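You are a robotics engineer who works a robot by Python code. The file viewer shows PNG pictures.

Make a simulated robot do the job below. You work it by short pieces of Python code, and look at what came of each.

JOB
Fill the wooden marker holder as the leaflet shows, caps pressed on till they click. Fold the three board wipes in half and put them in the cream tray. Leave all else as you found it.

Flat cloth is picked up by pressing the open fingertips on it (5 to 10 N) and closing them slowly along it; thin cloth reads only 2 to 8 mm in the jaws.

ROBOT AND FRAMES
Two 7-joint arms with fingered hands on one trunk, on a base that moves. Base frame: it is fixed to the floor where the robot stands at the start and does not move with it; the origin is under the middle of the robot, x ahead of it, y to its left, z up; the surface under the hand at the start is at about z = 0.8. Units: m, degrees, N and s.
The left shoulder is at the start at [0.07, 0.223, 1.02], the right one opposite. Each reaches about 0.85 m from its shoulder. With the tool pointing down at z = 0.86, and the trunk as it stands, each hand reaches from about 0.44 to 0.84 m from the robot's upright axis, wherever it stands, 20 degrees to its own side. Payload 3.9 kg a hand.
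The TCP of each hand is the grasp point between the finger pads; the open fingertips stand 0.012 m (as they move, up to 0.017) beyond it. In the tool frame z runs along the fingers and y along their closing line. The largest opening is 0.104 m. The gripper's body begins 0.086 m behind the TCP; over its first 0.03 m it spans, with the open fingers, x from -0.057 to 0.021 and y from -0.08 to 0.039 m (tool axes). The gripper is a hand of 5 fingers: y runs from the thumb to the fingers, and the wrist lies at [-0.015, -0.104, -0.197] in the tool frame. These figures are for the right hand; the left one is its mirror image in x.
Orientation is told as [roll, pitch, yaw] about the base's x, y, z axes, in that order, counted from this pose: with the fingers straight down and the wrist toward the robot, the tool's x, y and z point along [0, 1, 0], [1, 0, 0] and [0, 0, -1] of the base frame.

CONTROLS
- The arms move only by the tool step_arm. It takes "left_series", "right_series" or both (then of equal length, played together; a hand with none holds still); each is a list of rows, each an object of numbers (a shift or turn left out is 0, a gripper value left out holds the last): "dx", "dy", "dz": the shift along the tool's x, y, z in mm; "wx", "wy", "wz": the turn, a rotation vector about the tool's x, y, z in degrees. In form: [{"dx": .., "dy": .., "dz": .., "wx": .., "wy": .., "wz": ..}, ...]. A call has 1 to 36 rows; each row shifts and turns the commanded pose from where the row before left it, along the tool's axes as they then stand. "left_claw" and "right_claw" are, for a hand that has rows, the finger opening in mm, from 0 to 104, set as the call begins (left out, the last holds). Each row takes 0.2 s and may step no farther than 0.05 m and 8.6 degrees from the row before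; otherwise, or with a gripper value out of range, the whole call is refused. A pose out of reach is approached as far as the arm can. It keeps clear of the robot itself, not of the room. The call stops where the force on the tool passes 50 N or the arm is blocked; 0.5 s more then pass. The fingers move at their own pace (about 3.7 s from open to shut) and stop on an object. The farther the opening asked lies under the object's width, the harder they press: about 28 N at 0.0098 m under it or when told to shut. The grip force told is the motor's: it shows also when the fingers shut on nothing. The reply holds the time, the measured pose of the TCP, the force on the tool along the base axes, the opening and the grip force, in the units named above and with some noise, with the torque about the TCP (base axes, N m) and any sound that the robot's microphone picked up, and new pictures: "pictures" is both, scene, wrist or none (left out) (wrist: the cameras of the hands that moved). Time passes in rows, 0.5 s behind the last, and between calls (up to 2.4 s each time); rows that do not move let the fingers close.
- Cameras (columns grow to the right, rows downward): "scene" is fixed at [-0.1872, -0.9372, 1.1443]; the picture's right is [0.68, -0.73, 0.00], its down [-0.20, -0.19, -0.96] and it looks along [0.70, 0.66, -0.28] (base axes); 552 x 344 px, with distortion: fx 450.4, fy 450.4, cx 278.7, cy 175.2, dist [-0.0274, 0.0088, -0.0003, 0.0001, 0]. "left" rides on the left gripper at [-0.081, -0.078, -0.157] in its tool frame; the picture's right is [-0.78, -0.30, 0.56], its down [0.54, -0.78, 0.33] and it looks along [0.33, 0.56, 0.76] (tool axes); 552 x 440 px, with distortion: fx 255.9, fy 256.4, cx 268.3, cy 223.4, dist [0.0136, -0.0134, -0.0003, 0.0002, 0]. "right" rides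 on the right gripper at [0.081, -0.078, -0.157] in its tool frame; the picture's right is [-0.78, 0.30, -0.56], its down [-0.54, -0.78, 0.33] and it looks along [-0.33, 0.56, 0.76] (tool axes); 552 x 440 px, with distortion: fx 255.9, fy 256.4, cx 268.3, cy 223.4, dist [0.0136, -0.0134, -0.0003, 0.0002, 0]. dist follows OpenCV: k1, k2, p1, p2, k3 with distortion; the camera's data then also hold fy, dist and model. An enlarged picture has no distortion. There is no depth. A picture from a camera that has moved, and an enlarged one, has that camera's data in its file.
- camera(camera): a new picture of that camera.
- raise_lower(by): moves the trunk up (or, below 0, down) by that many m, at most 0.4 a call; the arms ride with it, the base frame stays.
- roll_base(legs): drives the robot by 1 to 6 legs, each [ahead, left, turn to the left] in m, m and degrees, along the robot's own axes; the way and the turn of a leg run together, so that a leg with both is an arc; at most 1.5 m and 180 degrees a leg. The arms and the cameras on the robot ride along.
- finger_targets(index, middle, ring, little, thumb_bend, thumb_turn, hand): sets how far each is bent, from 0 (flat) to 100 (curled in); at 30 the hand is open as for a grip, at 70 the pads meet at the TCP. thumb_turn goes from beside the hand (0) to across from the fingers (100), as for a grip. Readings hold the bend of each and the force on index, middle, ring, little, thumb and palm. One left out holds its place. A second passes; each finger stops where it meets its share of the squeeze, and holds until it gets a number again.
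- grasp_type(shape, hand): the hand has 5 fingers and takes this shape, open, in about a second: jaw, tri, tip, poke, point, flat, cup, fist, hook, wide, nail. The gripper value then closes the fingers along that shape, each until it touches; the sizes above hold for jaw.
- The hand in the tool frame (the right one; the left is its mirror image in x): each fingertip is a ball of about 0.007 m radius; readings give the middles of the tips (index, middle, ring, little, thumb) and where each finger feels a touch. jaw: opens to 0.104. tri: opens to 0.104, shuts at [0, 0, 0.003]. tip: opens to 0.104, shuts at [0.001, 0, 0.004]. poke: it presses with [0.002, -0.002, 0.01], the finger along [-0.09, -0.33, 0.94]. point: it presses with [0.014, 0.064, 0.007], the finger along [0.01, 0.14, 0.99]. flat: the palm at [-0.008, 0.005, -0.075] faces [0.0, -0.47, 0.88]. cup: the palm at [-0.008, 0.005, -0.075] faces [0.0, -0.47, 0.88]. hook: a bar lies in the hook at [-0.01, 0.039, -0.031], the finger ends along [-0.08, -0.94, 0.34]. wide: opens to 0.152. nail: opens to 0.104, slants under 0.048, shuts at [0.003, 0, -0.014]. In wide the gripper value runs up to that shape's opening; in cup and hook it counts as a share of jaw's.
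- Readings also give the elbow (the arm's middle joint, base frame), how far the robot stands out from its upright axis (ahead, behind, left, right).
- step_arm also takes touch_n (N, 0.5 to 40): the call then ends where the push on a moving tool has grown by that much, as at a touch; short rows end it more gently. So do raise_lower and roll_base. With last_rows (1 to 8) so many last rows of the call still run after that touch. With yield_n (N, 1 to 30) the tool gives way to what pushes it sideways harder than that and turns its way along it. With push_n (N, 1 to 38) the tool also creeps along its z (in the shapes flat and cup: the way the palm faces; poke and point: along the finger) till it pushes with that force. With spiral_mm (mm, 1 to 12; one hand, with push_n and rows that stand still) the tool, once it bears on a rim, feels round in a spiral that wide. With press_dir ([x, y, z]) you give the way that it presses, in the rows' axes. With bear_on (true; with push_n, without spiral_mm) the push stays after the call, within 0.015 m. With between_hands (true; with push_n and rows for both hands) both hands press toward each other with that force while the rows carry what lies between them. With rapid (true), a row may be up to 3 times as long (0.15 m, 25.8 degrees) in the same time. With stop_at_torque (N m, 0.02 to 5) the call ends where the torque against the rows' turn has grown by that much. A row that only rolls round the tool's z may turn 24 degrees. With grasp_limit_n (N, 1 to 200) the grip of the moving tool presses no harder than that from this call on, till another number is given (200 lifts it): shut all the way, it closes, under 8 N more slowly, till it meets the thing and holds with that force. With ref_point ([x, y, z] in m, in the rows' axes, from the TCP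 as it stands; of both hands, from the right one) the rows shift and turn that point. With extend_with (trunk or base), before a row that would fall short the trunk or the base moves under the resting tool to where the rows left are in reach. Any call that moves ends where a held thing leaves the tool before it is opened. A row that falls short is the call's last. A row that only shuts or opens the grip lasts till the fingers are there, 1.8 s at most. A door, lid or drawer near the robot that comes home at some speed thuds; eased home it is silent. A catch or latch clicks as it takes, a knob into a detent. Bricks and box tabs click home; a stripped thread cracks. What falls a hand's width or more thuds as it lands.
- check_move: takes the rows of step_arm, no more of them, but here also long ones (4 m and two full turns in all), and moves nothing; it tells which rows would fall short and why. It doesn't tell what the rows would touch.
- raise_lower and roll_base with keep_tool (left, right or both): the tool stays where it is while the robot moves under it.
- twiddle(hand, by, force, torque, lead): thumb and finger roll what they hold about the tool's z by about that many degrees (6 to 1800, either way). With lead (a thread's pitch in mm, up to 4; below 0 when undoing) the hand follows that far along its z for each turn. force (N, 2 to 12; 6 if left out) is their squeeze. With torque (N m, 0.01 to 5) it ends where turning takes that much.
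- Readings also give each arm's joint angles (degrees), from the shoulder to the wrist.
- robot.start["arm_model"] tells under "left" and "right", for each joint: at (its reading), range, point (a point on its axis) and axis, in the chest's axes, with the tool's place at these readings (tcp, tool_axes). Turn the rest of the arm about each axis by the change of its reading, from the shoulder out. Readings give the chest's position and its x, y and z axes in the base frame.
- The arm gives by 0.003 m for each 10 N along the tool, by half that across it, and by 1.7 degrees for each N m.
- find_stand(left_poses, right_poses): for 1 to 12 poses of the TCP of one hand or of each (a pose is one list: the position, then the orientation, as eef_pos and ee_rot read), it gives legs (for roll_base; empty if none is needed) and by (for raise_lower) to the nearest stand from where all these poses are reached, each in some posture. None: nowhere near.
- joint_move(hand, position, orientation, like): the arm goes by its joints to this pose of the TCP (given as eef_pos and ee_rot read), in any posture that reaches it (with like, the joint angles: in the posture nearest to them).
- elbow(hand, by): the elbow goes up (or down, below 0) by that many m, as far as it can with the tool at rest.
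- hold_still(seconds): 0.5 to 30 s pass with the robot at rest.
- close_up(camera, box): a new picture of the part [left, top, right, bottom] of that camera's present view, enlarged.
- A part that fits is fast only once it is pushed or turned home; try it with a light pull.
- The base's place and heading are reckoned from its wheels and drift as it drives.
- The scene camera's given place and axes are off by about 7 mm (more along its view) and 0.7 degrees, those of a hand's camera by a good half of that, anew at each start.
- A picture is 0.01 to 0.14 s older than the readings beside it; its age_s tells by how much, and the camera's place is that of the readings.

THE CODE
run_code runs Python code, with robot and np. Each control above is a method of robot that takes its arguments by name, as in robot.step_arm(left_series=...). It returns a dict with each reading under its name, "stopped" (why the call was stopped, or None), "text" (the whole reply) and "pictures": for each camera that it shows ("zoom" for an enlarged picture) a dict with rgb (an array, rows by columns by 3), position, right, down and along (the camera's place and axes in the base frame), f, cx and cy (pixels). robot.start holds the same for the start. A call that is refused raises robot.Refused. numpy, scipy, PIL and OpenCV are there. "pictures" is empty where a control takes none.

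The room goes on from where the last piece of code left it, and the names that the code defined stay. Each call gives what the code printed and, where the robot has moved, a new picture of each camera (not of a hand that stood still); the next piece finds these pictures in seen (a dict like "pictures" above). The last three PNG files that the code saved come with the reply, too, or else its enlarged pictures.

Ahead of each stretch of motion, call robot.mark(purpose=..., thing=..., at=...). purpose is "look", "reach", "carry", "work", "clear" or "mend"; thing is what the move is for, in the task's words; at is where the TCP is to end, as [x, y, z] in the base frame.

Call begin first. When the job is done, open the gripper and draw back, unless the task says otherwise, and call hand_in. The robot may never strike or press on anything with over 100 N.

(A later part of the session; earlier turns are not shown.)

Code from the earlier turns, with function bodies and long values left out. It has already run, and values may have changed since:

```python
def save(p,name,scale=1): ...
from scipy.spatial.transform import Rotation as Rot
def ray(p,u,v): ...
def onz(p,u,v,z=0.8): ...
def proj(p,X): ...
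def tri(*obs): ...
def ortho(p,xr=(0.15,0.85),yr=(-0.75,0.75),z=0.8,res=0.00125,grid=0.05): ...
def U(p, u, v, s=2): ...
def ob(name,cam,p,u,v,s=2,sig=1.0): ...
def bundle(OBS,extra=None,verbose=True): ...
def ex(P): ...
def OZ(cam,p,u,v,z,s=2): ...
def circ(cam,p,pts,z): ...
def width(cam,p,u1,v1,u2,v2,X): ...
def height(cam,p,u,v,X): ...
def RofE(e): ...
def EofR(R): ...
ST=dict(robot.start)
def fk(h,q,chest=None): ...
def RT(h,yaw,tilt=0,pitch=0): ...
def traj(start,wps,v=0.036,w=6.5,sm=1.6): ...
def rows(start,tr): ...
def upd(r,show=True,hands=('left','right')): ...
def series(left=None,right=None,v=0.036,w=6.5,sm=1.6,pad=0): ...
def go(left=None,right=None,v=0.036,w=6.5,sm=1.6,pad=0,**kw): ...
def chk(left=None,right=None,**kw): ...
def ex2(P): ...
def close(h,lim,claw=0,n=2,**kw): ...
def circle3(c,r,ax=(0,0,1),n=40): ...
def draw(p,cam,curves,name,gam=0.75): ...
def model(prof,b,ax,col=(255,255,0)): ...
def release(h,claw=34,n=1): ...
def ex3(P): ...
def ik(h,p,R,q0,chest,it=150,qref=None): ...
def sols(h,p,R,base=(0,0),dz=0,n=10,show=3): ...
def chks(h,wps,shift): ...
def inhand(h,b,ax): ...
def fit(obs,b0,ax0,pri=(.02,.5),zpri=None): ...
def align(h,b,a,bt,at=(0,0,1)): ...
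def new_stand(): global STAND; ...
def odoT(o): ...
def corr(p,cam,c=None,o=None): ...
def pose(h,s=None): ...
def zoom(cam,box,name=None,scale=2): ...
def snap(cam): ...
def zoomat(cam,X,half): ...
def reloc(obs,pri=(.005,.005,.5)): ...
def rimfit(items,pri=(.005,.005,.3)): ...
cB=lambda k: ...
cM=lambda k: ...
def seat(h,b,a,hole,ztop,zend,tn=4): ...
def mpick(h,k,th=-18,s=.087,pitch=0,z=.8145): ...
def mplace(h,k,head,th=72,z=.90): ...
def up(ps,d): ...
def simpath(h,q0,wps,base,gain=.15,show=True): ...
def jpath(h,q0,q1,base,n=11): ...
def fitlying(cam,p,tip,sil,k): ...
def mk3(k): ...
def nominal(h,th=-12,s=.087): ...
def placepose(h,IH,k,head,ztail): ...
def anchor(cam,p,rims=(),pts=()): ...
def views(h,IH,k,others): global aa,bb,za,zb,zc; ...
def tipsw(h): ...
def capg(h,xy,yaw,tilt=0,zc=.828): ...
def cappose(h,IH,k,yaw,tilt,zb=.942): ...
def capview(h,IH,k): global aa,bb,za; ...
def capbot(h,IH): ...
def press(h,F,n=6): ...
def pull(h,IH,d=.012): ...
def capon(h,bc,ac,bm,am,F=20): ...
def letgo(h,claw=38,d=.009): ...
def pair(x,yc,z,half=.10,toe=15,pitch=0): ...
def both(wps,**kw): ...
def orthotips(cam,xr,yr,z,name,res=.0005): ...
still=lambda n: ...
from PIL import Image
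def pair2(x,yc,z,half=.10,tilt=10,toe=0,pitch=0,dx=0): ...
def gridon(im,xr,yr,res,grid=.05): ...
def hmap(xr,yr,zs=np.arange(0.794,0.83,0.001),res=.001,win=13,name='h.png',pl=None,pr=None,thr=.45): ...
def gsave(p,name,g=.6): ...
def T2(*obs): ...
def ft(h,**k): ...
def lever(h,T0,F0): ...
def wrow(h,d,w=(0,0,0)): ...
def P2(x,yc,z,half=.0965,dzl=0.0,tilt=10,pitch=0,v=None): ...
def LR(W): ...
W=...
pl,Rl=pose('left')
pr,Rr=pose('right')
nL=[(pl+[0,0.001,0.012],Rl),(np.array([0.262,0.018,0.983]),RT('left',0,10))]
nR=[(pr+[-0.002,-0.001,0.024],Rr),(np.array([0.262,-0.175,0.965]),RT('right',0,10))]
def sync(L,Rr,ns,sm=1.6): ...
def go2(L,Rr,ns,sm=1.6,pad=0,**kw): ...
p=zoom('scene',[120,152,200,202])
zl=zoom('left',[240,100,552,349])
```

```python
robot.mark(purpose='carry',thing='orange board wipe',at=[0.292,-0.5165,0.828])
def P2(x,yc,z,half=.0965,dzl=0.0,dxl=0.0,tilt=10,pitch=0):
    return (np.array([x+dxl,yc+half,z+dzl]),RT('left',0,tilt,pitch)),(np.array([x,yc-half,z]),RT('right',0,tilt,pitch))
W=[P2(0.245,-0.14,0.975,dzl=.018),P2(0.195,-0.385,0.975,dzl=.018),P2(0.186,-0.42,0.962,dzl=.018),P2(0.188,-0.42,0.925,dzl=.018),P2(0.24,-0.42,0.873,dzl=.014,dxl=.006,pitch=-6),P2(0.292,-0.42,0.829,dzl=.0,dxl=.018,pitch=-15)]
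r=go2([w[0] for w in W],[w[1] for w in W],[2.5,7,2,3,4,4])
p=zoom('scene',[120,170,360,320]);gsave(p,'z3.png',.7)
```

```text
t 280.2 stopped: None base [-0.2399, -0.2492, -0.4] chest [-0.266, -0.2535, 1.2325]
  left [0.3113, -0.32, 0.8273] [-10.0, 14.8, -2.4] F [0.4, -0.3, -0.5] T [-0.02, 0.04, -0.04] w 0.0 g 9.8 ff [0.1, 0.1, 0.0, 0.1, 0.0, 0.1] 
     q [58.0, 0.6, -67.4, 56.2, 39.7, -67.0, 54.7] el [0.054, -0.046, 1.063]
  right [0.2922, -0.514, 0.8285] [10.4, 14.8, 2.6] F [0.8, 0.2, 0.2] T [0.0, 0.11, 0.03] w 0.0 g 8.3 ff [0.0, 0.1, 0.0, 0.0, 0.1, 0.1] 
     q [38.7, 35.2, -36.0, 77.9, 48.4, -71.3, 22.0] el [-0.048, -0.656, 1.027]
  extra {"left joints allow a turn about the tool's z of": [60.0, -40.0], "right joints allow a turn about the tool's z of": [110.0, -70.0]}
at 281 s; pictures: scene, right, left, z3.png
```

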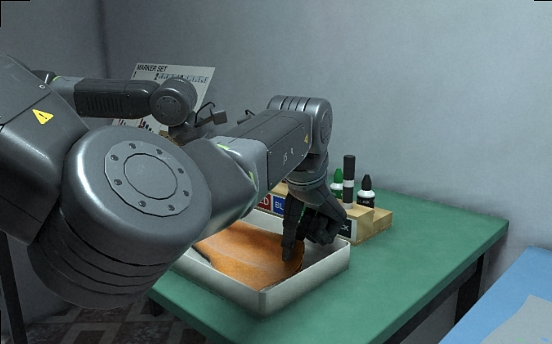

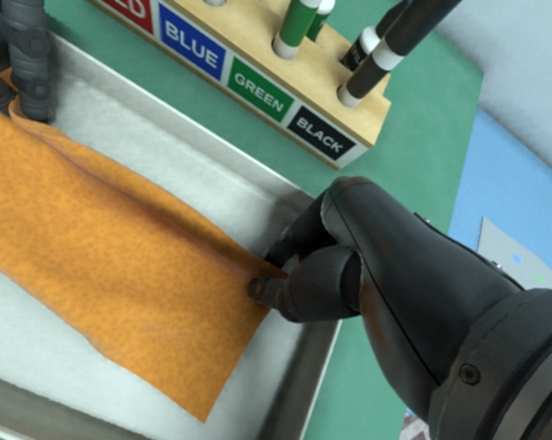

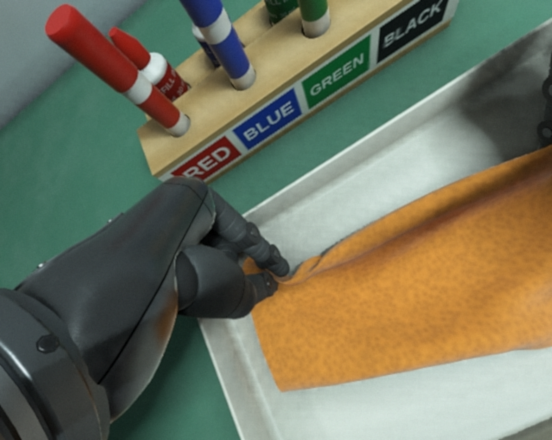

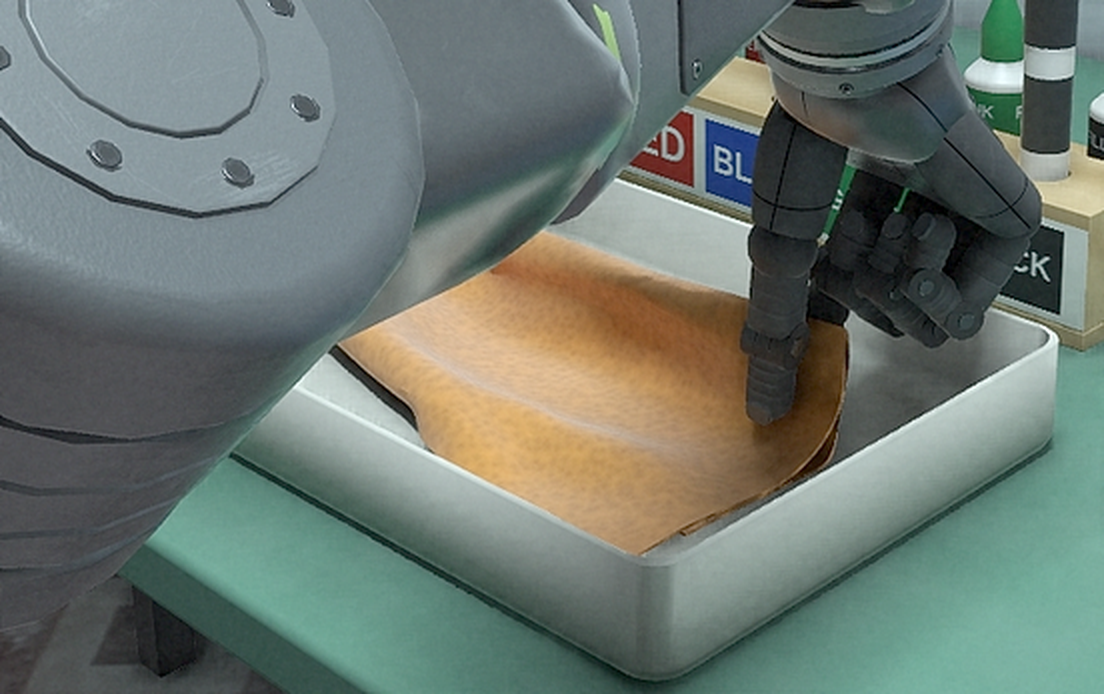

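```python
def ortho2(xr,yr,z,name='o1.png',res=.0005,g=.8):
    a=ortho(corr(snap('left'),'left'),xr=xr,yr=yr,z=z,res=res);b=ortho(corr(snap('right'),'right'),xr=xr,yr=yr,z=z,res=res)
    im=np.vstack([a,b]);Image.fromarray((255*(im/255.)**g).astype('u1')).save(name)
ortho2((0.14,0.37),(-0.60,-0.24),0.807,res=.0004)
p=zoom('scene',[185,225,315,306]);gsave(p,'z3.png',.6)
```

```text
at 283 s; pictures: o1.png, z3.png
```

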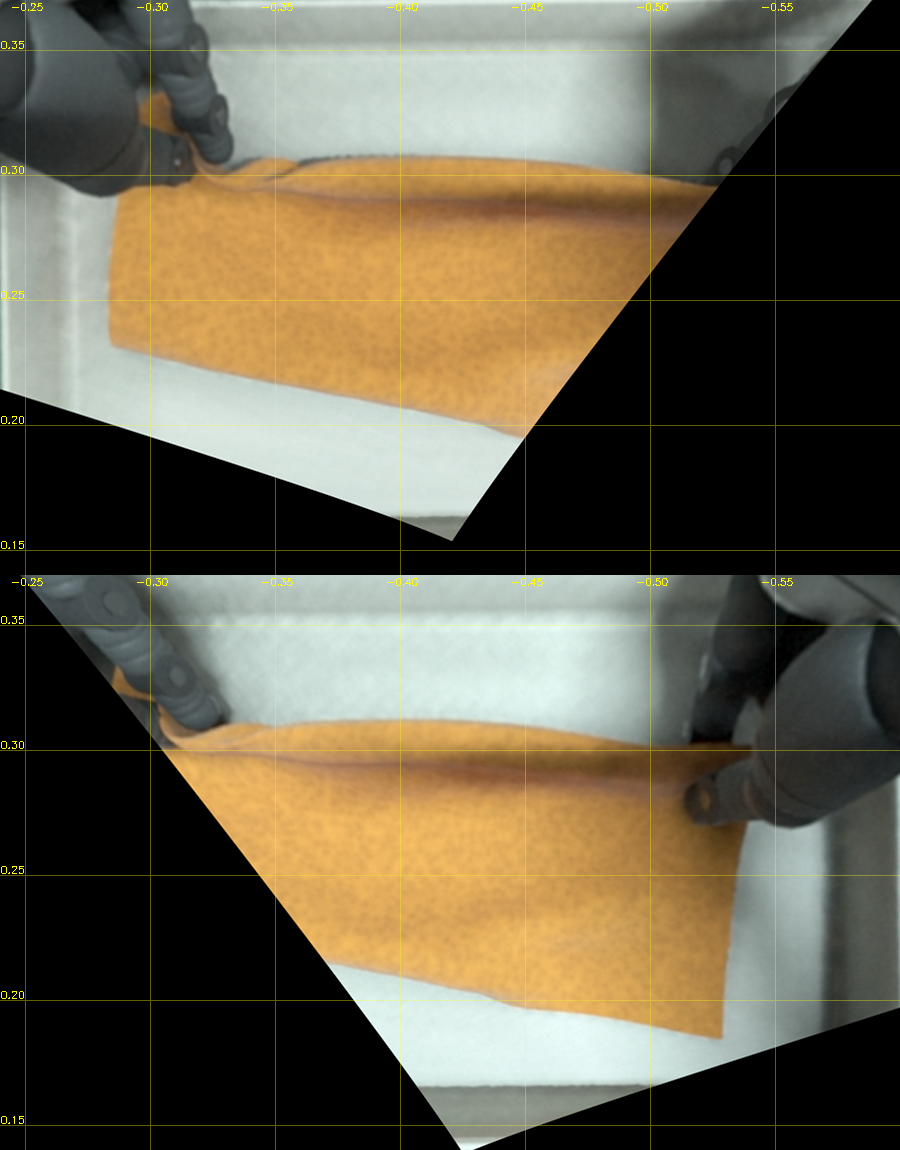

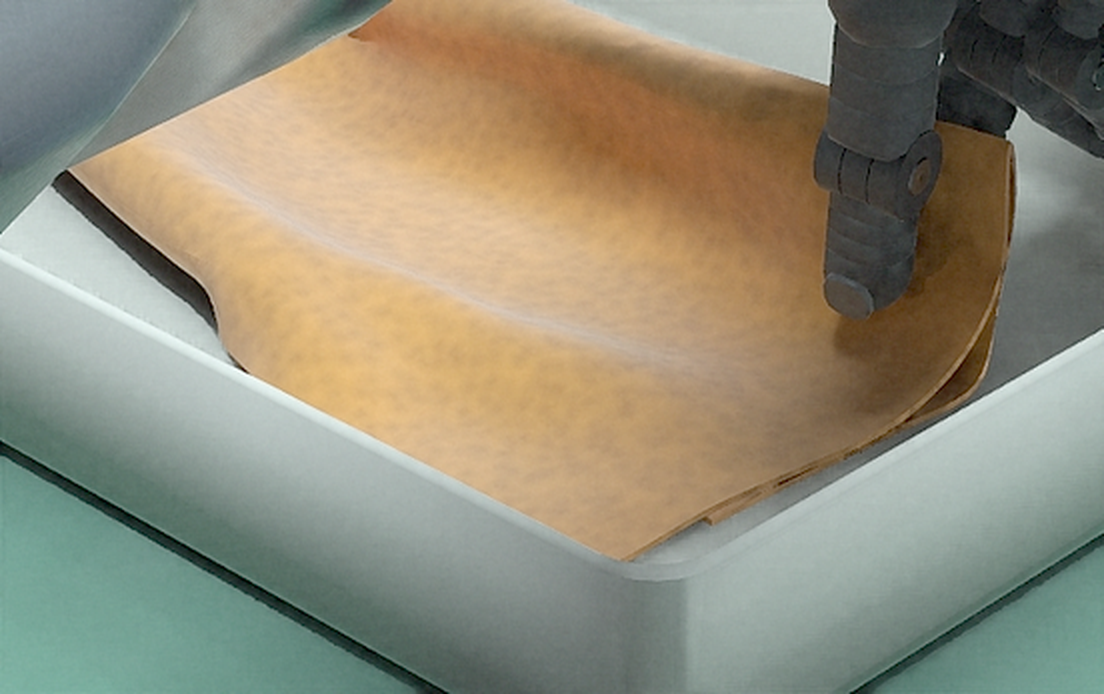

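```python
W=[P2(0.245,-0.42,0.90,dzl=.01,dxl=.008,pitch=-8),P2(0.185,-0.42,0.968,dzl=.018),P2(0.135,-0.42,0.968,dzl=.018),P2(0.132,-0.42,0.935,dzl=.016),P2(0.175,-0.42,0.902,dzl=.012,dxl=.004),P2(0.235,-0.42,0.868,dzl=.006,dxl=.010,pitch=-7),P2(0.293,-0.42,0.829,dzl=.0,dxl=.014,pitch=-15)]
ns=[3,3,2,2,2.5,3,3.5]
S=sync([w[0] for w in W],[w[1] for w in W],ns);r=robot.check_move(**S);print(r['text'])
p=zoomat('left',pose('left')[0],45);gsave(p,'z1.png',.7)
```

```text
every row is in reach
left fingertips at the last pose, as now bent (base frame): [[0.309, -0.329, 0.826], [0.32, -0.302, 0.884], [0.32, -0.284, 0.888], [0.32, -0.273, 0.891], [0.303, -0.316, 0.827]]
right fingertips at the last pose, as now bent (base frame): [[0.296, -0.511, 0.825], [0.308, -0.533, 0.884], [0.308, -0.549, 0.887], [0.307, -0.562, 0.891], [0.283, -0.514, 0.828]]
at 283 s; pictures: scene, z1.png
```

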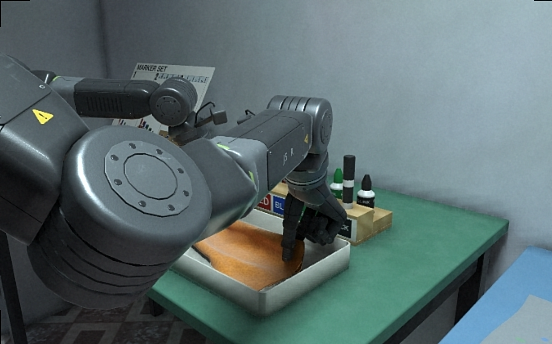

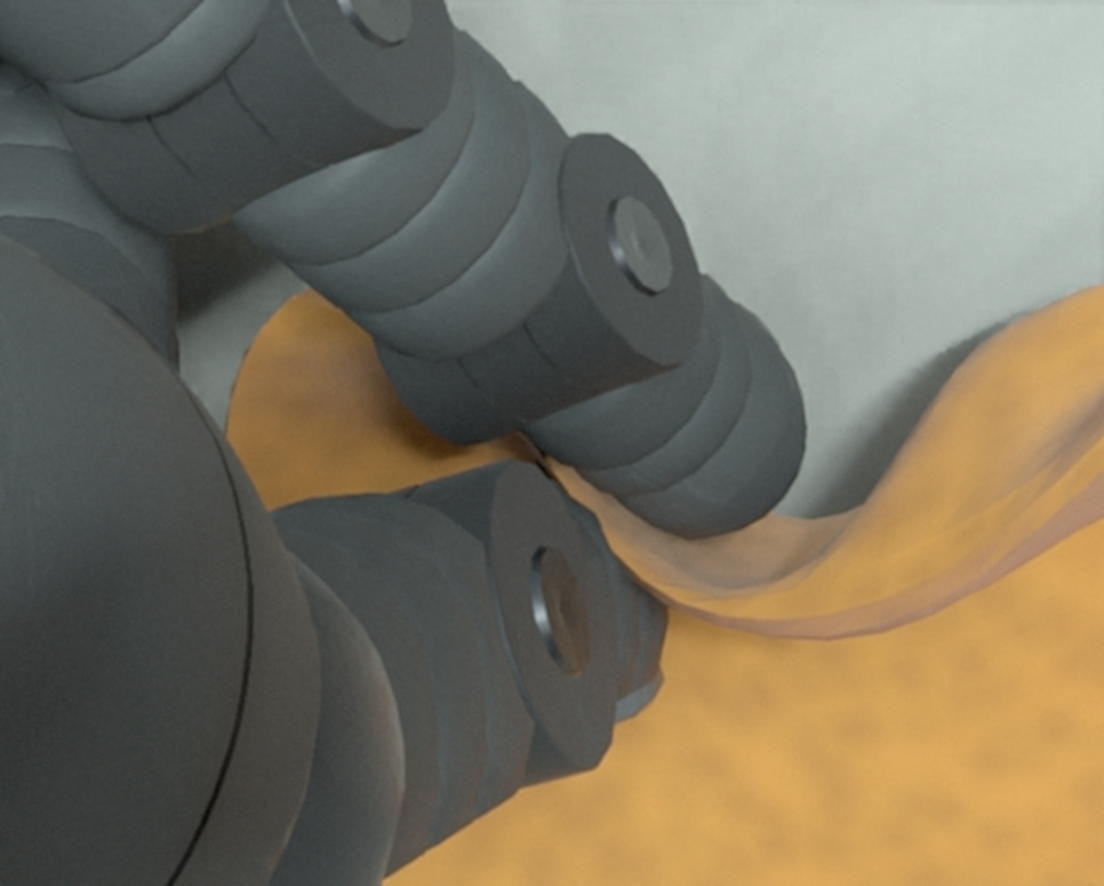

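```python
robot.mark(purpose='mend',thing='orange board wipe',at=[0.293,-0.5165,0.829])
W1=[P2(0.25,-0.42,0.905,dzl=.01,dxl=.008,pitch=-8),P2(0.195,-0.42,0.970,dzl=.018),P2(0.135,-0.42,0.970,dzl=.018),P2(0.130,-0.42,0.940,dzl=.016)]
r=go2([w[0] for w in W1],[w[1] for w in W1],[3,3,2.5,2])
p=zoom('scene',[90,130,330,280]);gsave(p,'z3.png',.7)
```

```text
t 286.3 stopped: None base [-0.2399, -0.2492, -0.4] chest [-0.2679, -0.2538, 1.2324]
  left [0.1305, -0.322, 0.9563] [-10.2, 0.1, 0.1] F [0.1, 0.1, -0.6] T [-0.04, -0.01, -0.04] w 0.0 g 10.6 ff [0.0, 0.0, 0.0, 0.1, 0.0, 0.0] 
     q [61.7, 12.8, -80.5, 118.0, 27.1, -99.5, 95.0] el [0.059, 0.023, 1.08]
  right [0.1309, -0.5153, 0.9401] [9.9, 0.1, 0.4] F [0.3, -0.2, 0.3] T [0.04, 0.08, 0.04] w 0.0 g 8.1 ff [0.0, 0.1, 0.0, 0.0, 0.1, 0.1] 
     q [7.3, 62.7, -17.2, 133.0, 43.1, -69.6, 50.2] el [-0.194, -0.764, 1.08]
  extra {"left joints allow a turn about the tool's z of": [250.0, -80.0], "right joints allow a turn about the tool's z of": [110.0, -220.0]}
at 287 s; pictures: scene, right, left, z3.png
```

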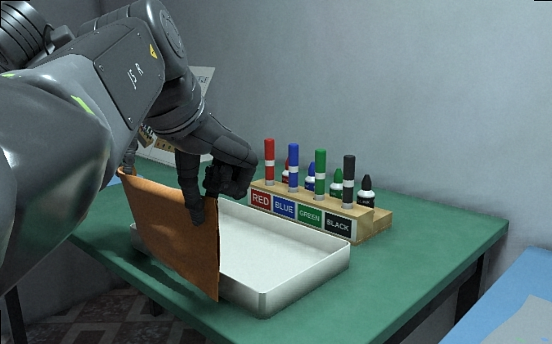

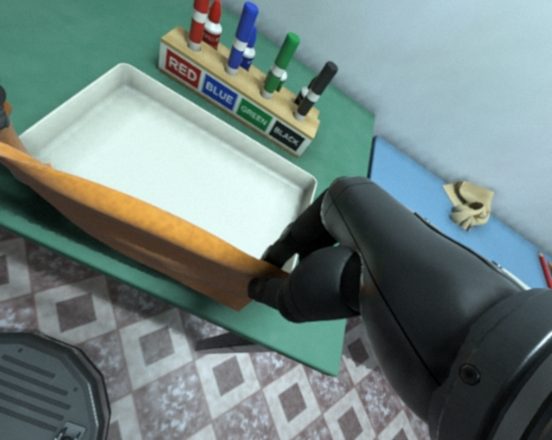

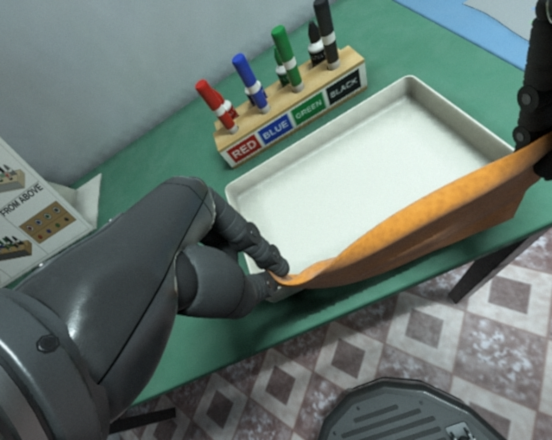

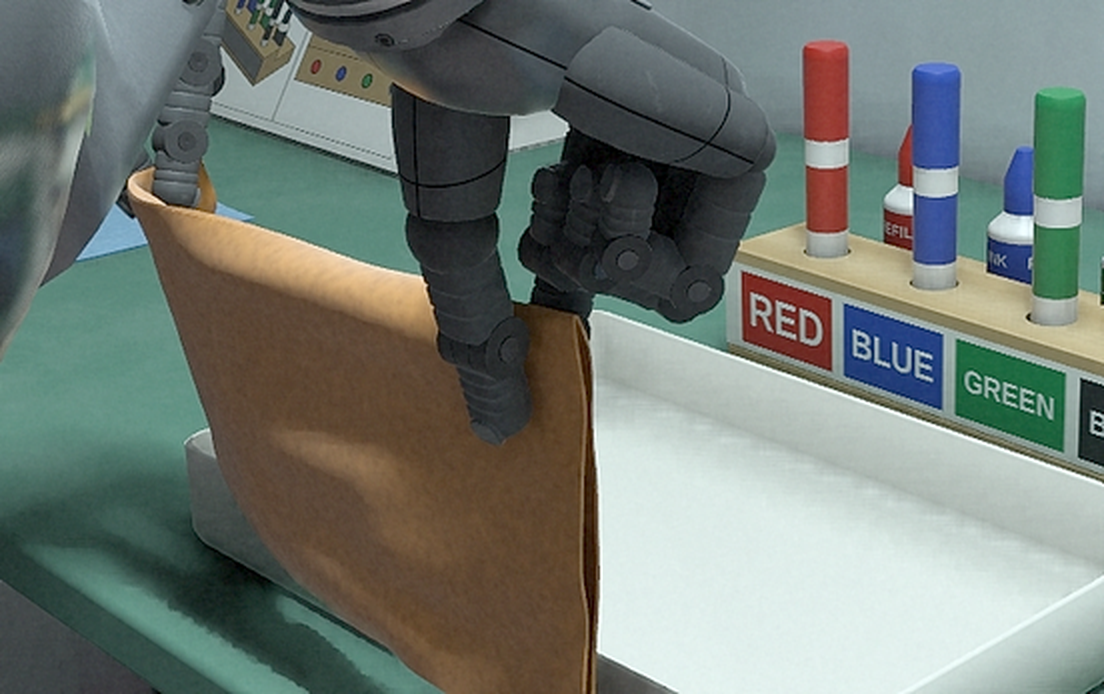

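```python
p=zoom('scene',[105,200,235,310]);gsave(p,'z1.png',.55)
p=zoom('left',[200,200,400,360]);gsave(p,'z2.png',.55)
p=zoom('right',[0,100,200,260]);gsave(p,'z3.png',.55)
```

```text
at 287 s; pictures: z1.png, z2.png, z3.png
```

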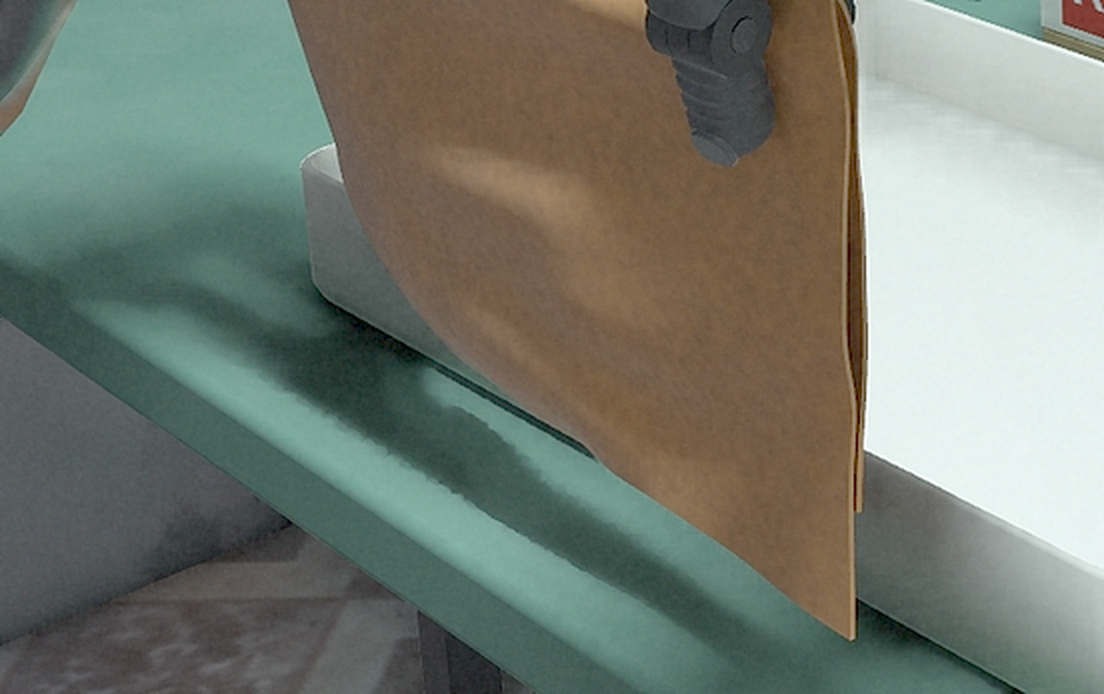

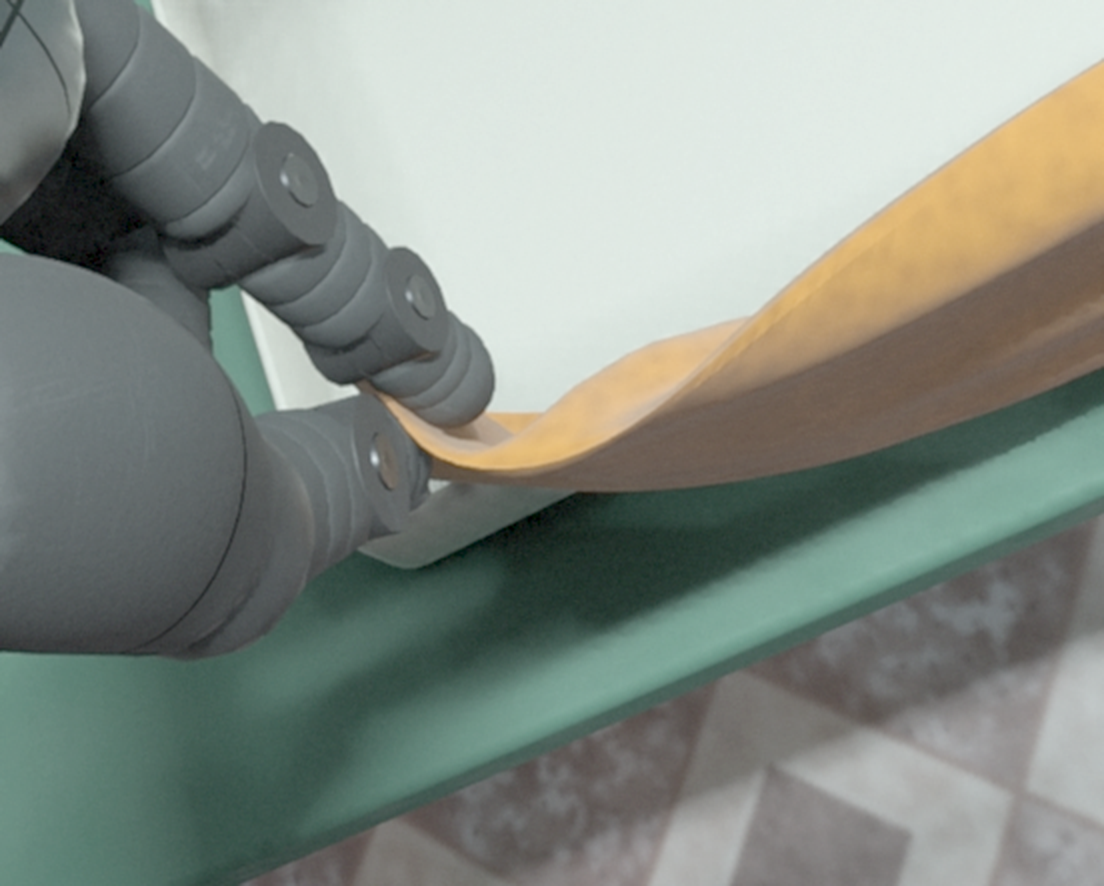

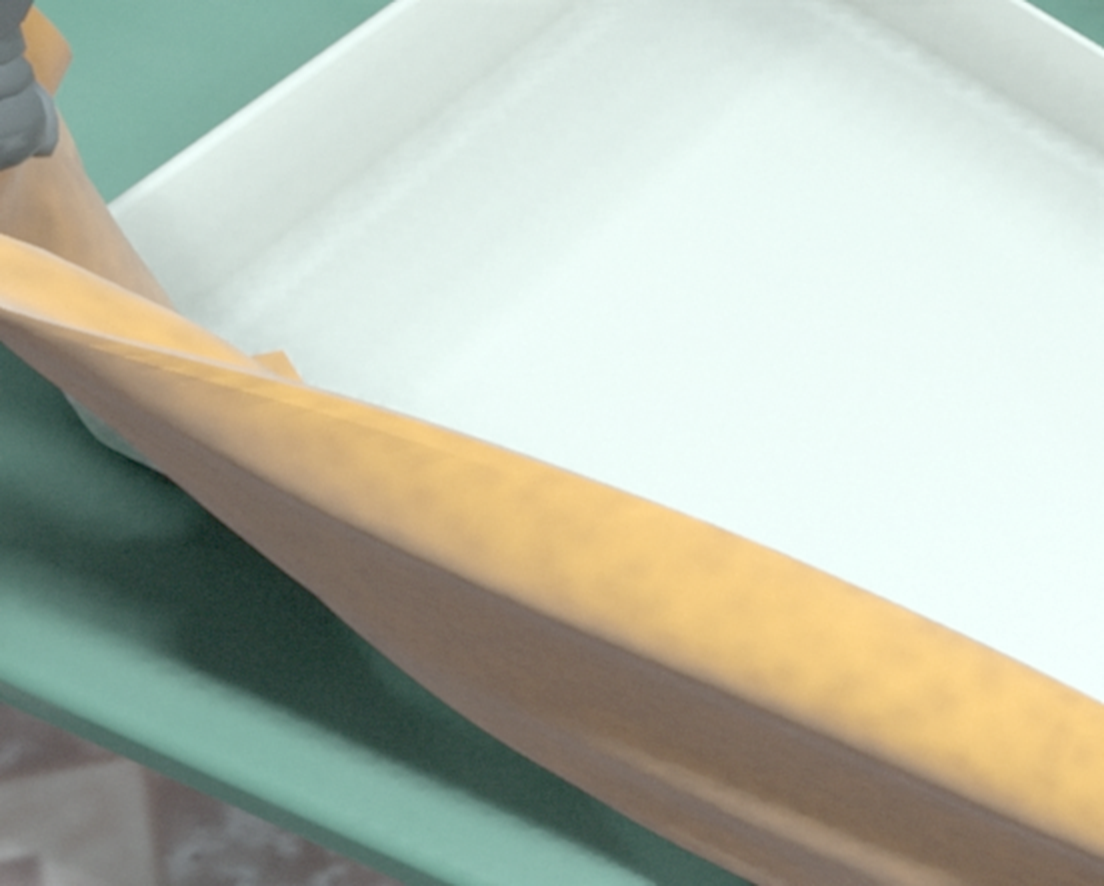

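```python
robot.mark(purpose='carry',thing='orange board wipe',at=[0.222,-0.5165,0.829])
W=[P2(0.15,-0.42,0.972,dzl=.018),P2(0.325,-0.42,0.972,dzl=.018),P2(0.348,-0.42,0.955,dzl=.018),P2(0.348,-0.42,0.938,dzl=.018),P2(0.328,-0.42,0.918,dzl=.018),P2(0.272,-0.42,0.868,dzl=.012,dxl=-.008,pitch=5),P2(0.222,-0.42,0.829,dzl=.0,dxl=-.014,pitch=12)]
ns=[2,6,2,2,1.5,3,3.5]
S=sync([w[0] for w in W],[w[1] for w in W],ns);r=robot.check_move(**S);print(r['text'])
if 'every row is in reach' in r:
    r=go2([w[0] for w in W],[w[1] for w in W],ns)
    ortho2((0.14,0.37),(-0.60,-0.24),0.807,res=.0004)
    p=zoom('scene',[120,170,360,320]);gsave(p,'z3.png',.7)
```

```text
every row is in reach
left fingertips at the last pose, as now bent (base frame): [[0.213, -0.328, 0.827], [0.195, -0.302, 0.883], [0.191, -0.284, 0.886], [0.189, -0.273, 0.889], [0.206, -0.315, 0.825]]
right fingertips at the last pose, as now bent (base frame): [[0.228, -0.511, 0.826], [0.21, -0.533, 0.884], [0.207, -0.549, 0.886], [0.204, -0.562, 0.889], [0.215, -0.513, 0.823]]
t 291.6 stopped: None base [-0.2399, -0.2492, -0.4] chest [-0.2676, -0.2535, 1.2325]
  left [0.2095, -0.3206, 0.8293] [-10.1, -11.9, 2.1] F [-0.7, 0.1, -0.2] T [-0.02, -0.09, -0.03] w 0.0 g 9.4 ff [0.0, 0.0, 0.1, 0.0, 0.0, 0.0] 
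     q [50.1, 12.9, -88.2, 96.5, 0.6, -77.4, 96.0] el [0.02, 0.023, 1.023]
  right [0.2237, -0.514, 0.8295] [10.5, -11.8, -2.3] F [0.5, -0.3, 0.4] T [0.03, 0.11, 0.05] w 0.0 g 8.2 ff [0.1, 0.0, 0.0, 0.0, 0.0, 0.0] 
     q [7.1, 45.5, -25.9, 109.2, 19.8, -47.0, 45.1] el [-0.186, -0.703, 1.0]
  extra {"left joints allow a turn about the tool's z of": [220.0, -80.0], "right joints allow a turn about the tool's z of": [120.0, -30.0]}
at 292 s; pictures: scene, right, left, o1.png, z3.png
```

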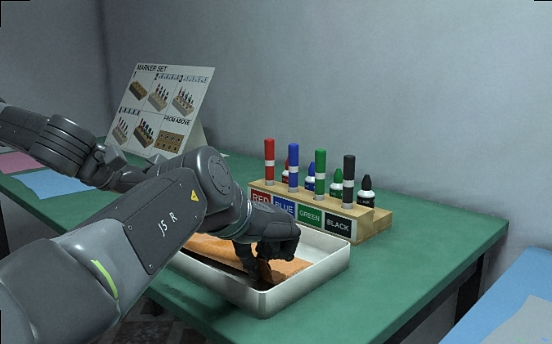

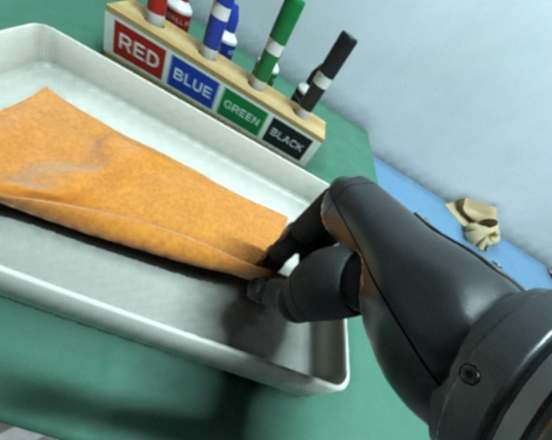

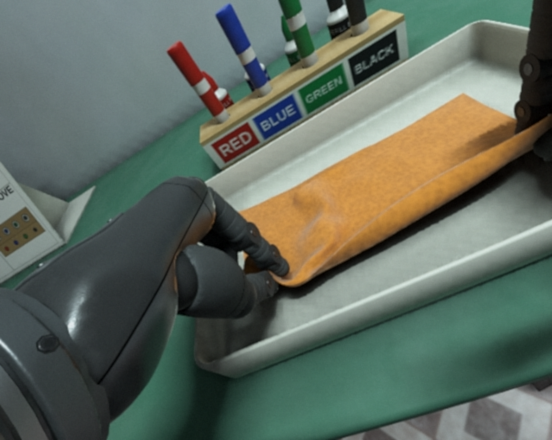

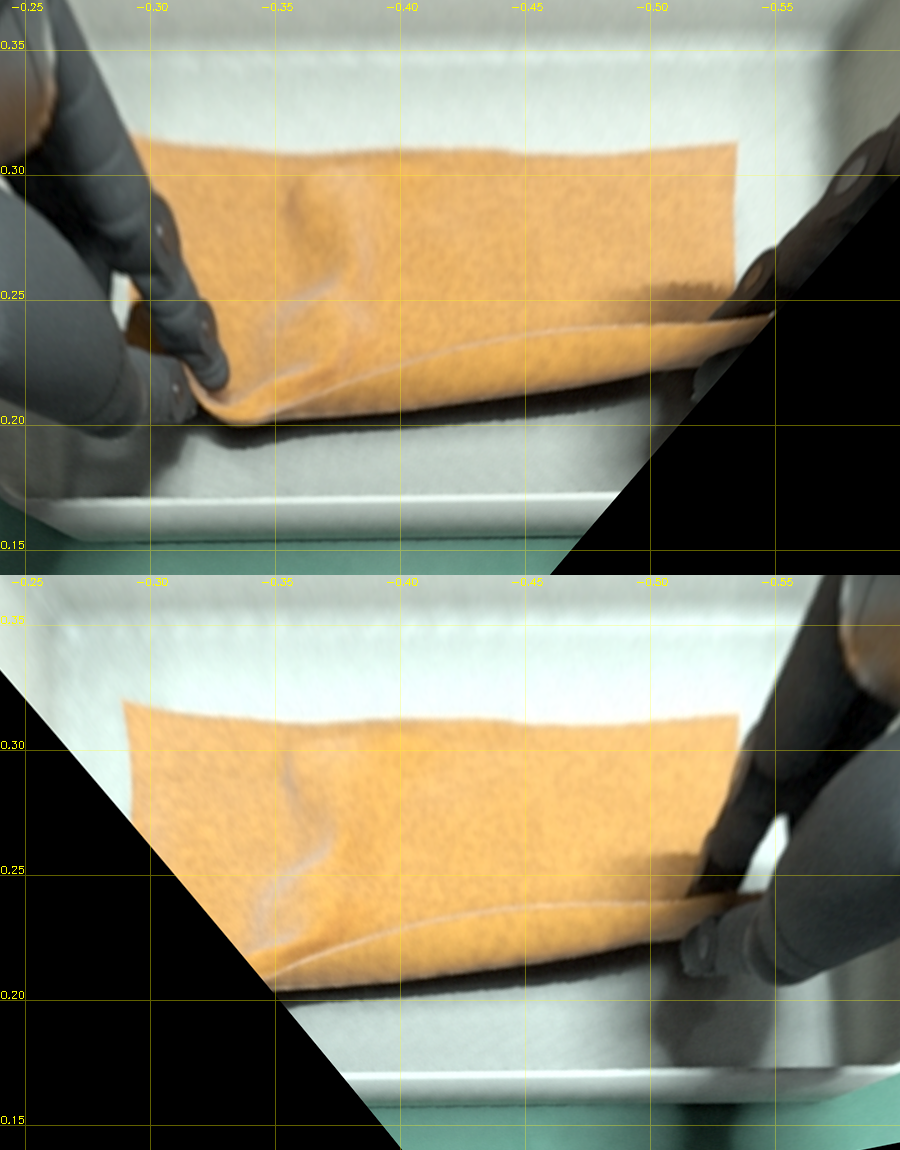

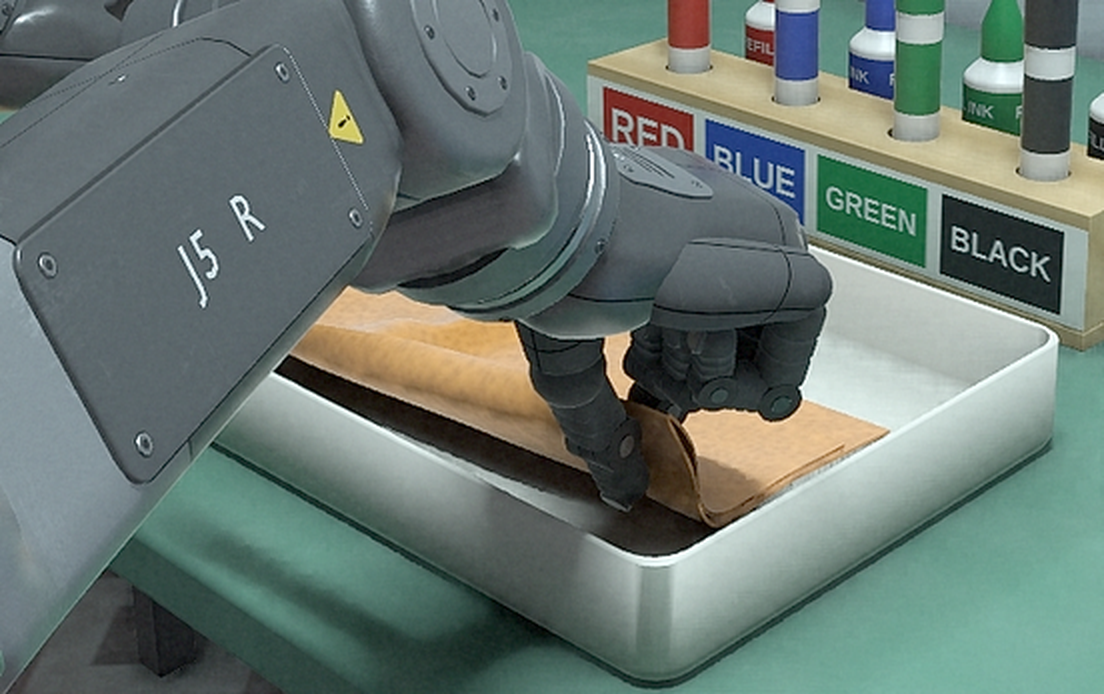

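```python
robot.mark(purpose='clear',thing='orange board wipe',at=[0.215,-0.5165,0.87])
r=robot.step_arm(left_series=still(3),right_series=still(3),left_claw=22,right_claw=26);upd(r)
p=zoom('scene',[170,215,330,315]);gsave(p,'z3.png',.7)
ortho2((0.14,0.37),(-0.60,-0.24),0.807,res=.0004)
```

```text
t 293.8 stopped: None base [-0.2399, -0.2492, -0.4] chest [-0.2677, -0.2535, 1.2325]
  left [0.2092, -0.3207, 0.8295] [-10.1, -11.9, 2.1] F [-0.5, 0.0, -0.2] T [0.01, -0.07, -0.01] w 0.0216 g 0.1 ff [0.0, 0.0, 0.0, 0.0, 0.0, 0.0] 
     q [50.1, 12.9, -88.2, 96.6, 0.6, -77.5, 96.0] el [0.02, 0.023, 1.023]
  right [0.2237, -0.5141, 0.8294] [10.5, -11.8, -2.3] F [0.3, -0.5, 0.6] T [0.05, 0.09, 0.06] w 0.0261 g 0.1 ff [0.1, 0.0, 0.0, 0.1, 0.0, 0.0] 
     q [7.2, 45.5, -25.9, 109.2, 19.8, -47.0, 45.0] el [-0.1861, -0.703, 1.001]
  extra {'left_mean force': [-0.6, 0.1, -0.14], 'right_mean force': [0.36, -0.51, 0.45], "left joints allow a turn about the tool's z of": [220.0, -80.0], "right joints allow a turn about the tool's z of": [120.0, -30.0]}
at 294 s; pictures: scene, right, left, z3.png, o1.png
```

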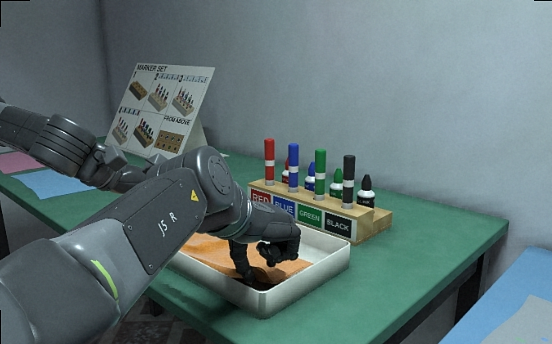

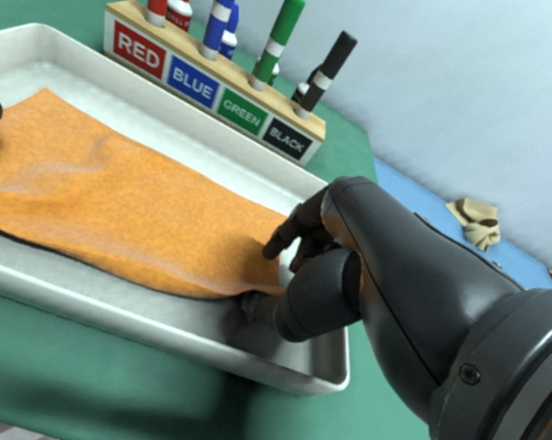

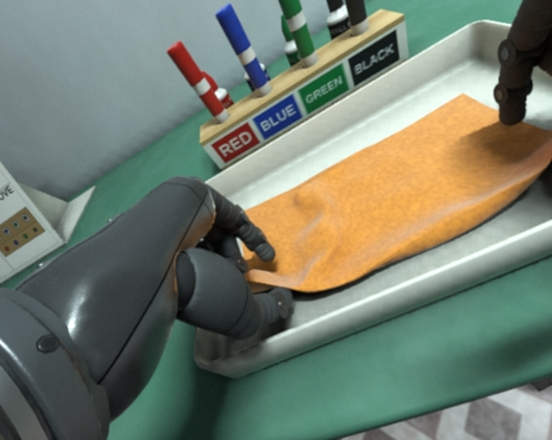

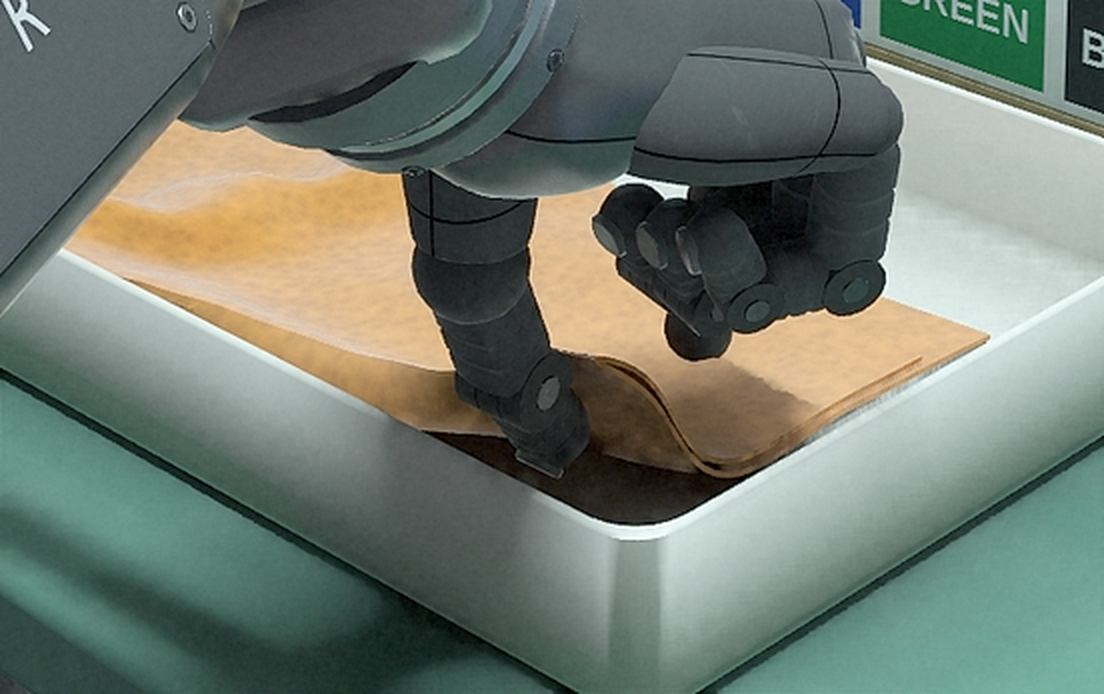

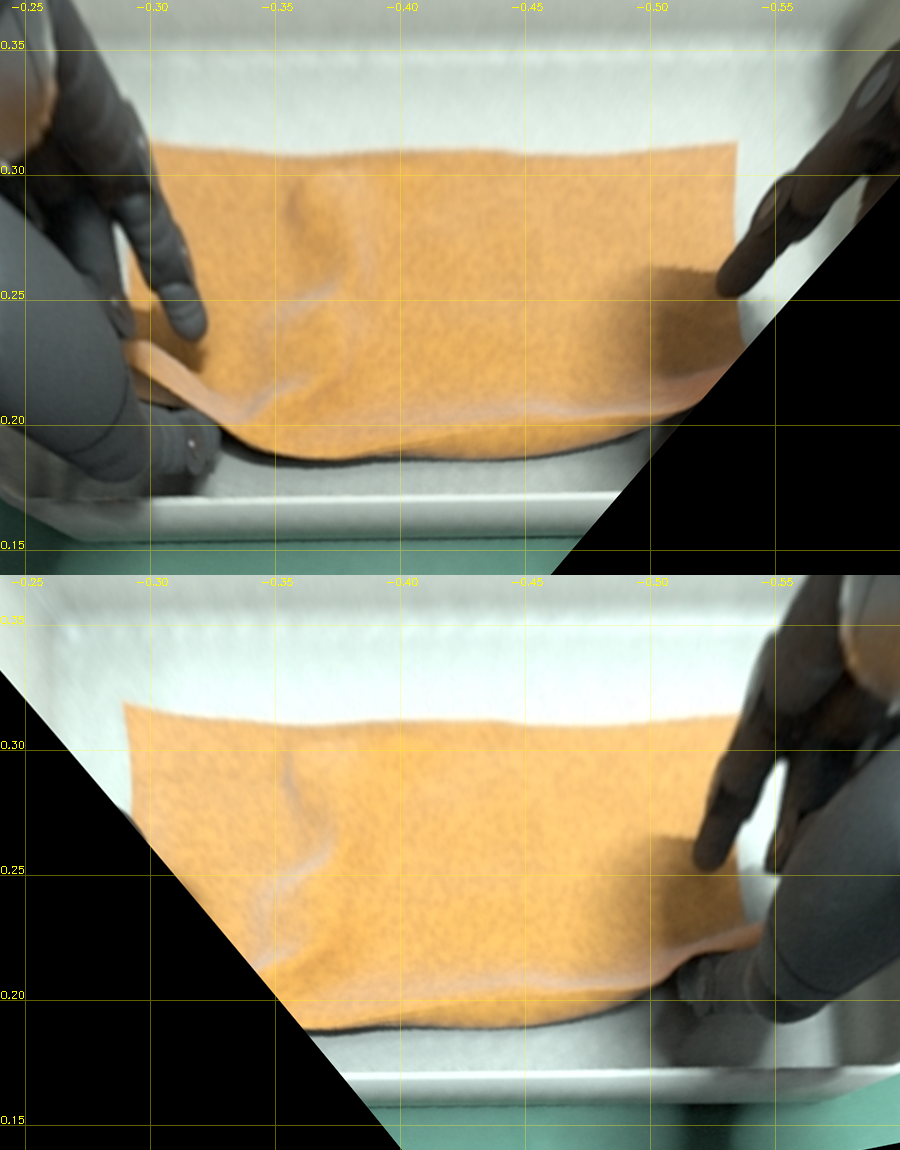

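```python
W=[P2(0.198,-0.42,0.841,dxl=-.003,pitch=0),P2(0.192,-0.42,0.856,dxl=-.002,pitch=-2),P2(0.20,-0.42,0.89,pitch=0)]
r=go2([w[0] for w in W],[w[1] for w in W],[3,2,2],sm=1.2)
p=zoom('scene',[170,215,330,315]);gsave(p,'z3.png',.7)
ortho2((0.14,0.37),(-0.60,-0.24),0.807,res=.0004,g=1.2)
```

```text
t 296.0 stopped: None base [-0.2399, -0.2492, -0.4] chest [-0.2675, -0.2535, 1.2332]
  left [0.202, -0.3214, 0.8898] [-10.1, 0.2, 0.2] F [-0.2, 0.1, -0.4] T [-0.01, -0.04, -0.02] w 0.0213 g 0.1 ff [0.1, 0.0, 0.1, 0.0, 0.0, 0.0] 
     q [56.6, 13.4, -79.9, 101.1, 22.2, -83.5, 86.4] el [0.044, 0.026, 1.056]
  right [0.2021, -0.5142, 0.8891] [10.0, 0.1, 0.4] F [0.7, -0.5, -0.3] T [0.09, 0.08, 0.06] w 0.0258 g 0.0 ff [0.1, 0.0, 0.0, 0.0, 0.0, 0.0] 
     q [17.6, 51.9, -27.0, 115.4, 39.3, -65.6, 41.4] el [-0.153, -0.728, 1.039]
  extra {"left joints allow a turn about the tool's z of": [70.0, -110.0], "right joints allow a turn about the tool's z of": [130.0, -200.0]}
at 296 s; pictures: scene, right, left, z3.png, o1.png
```

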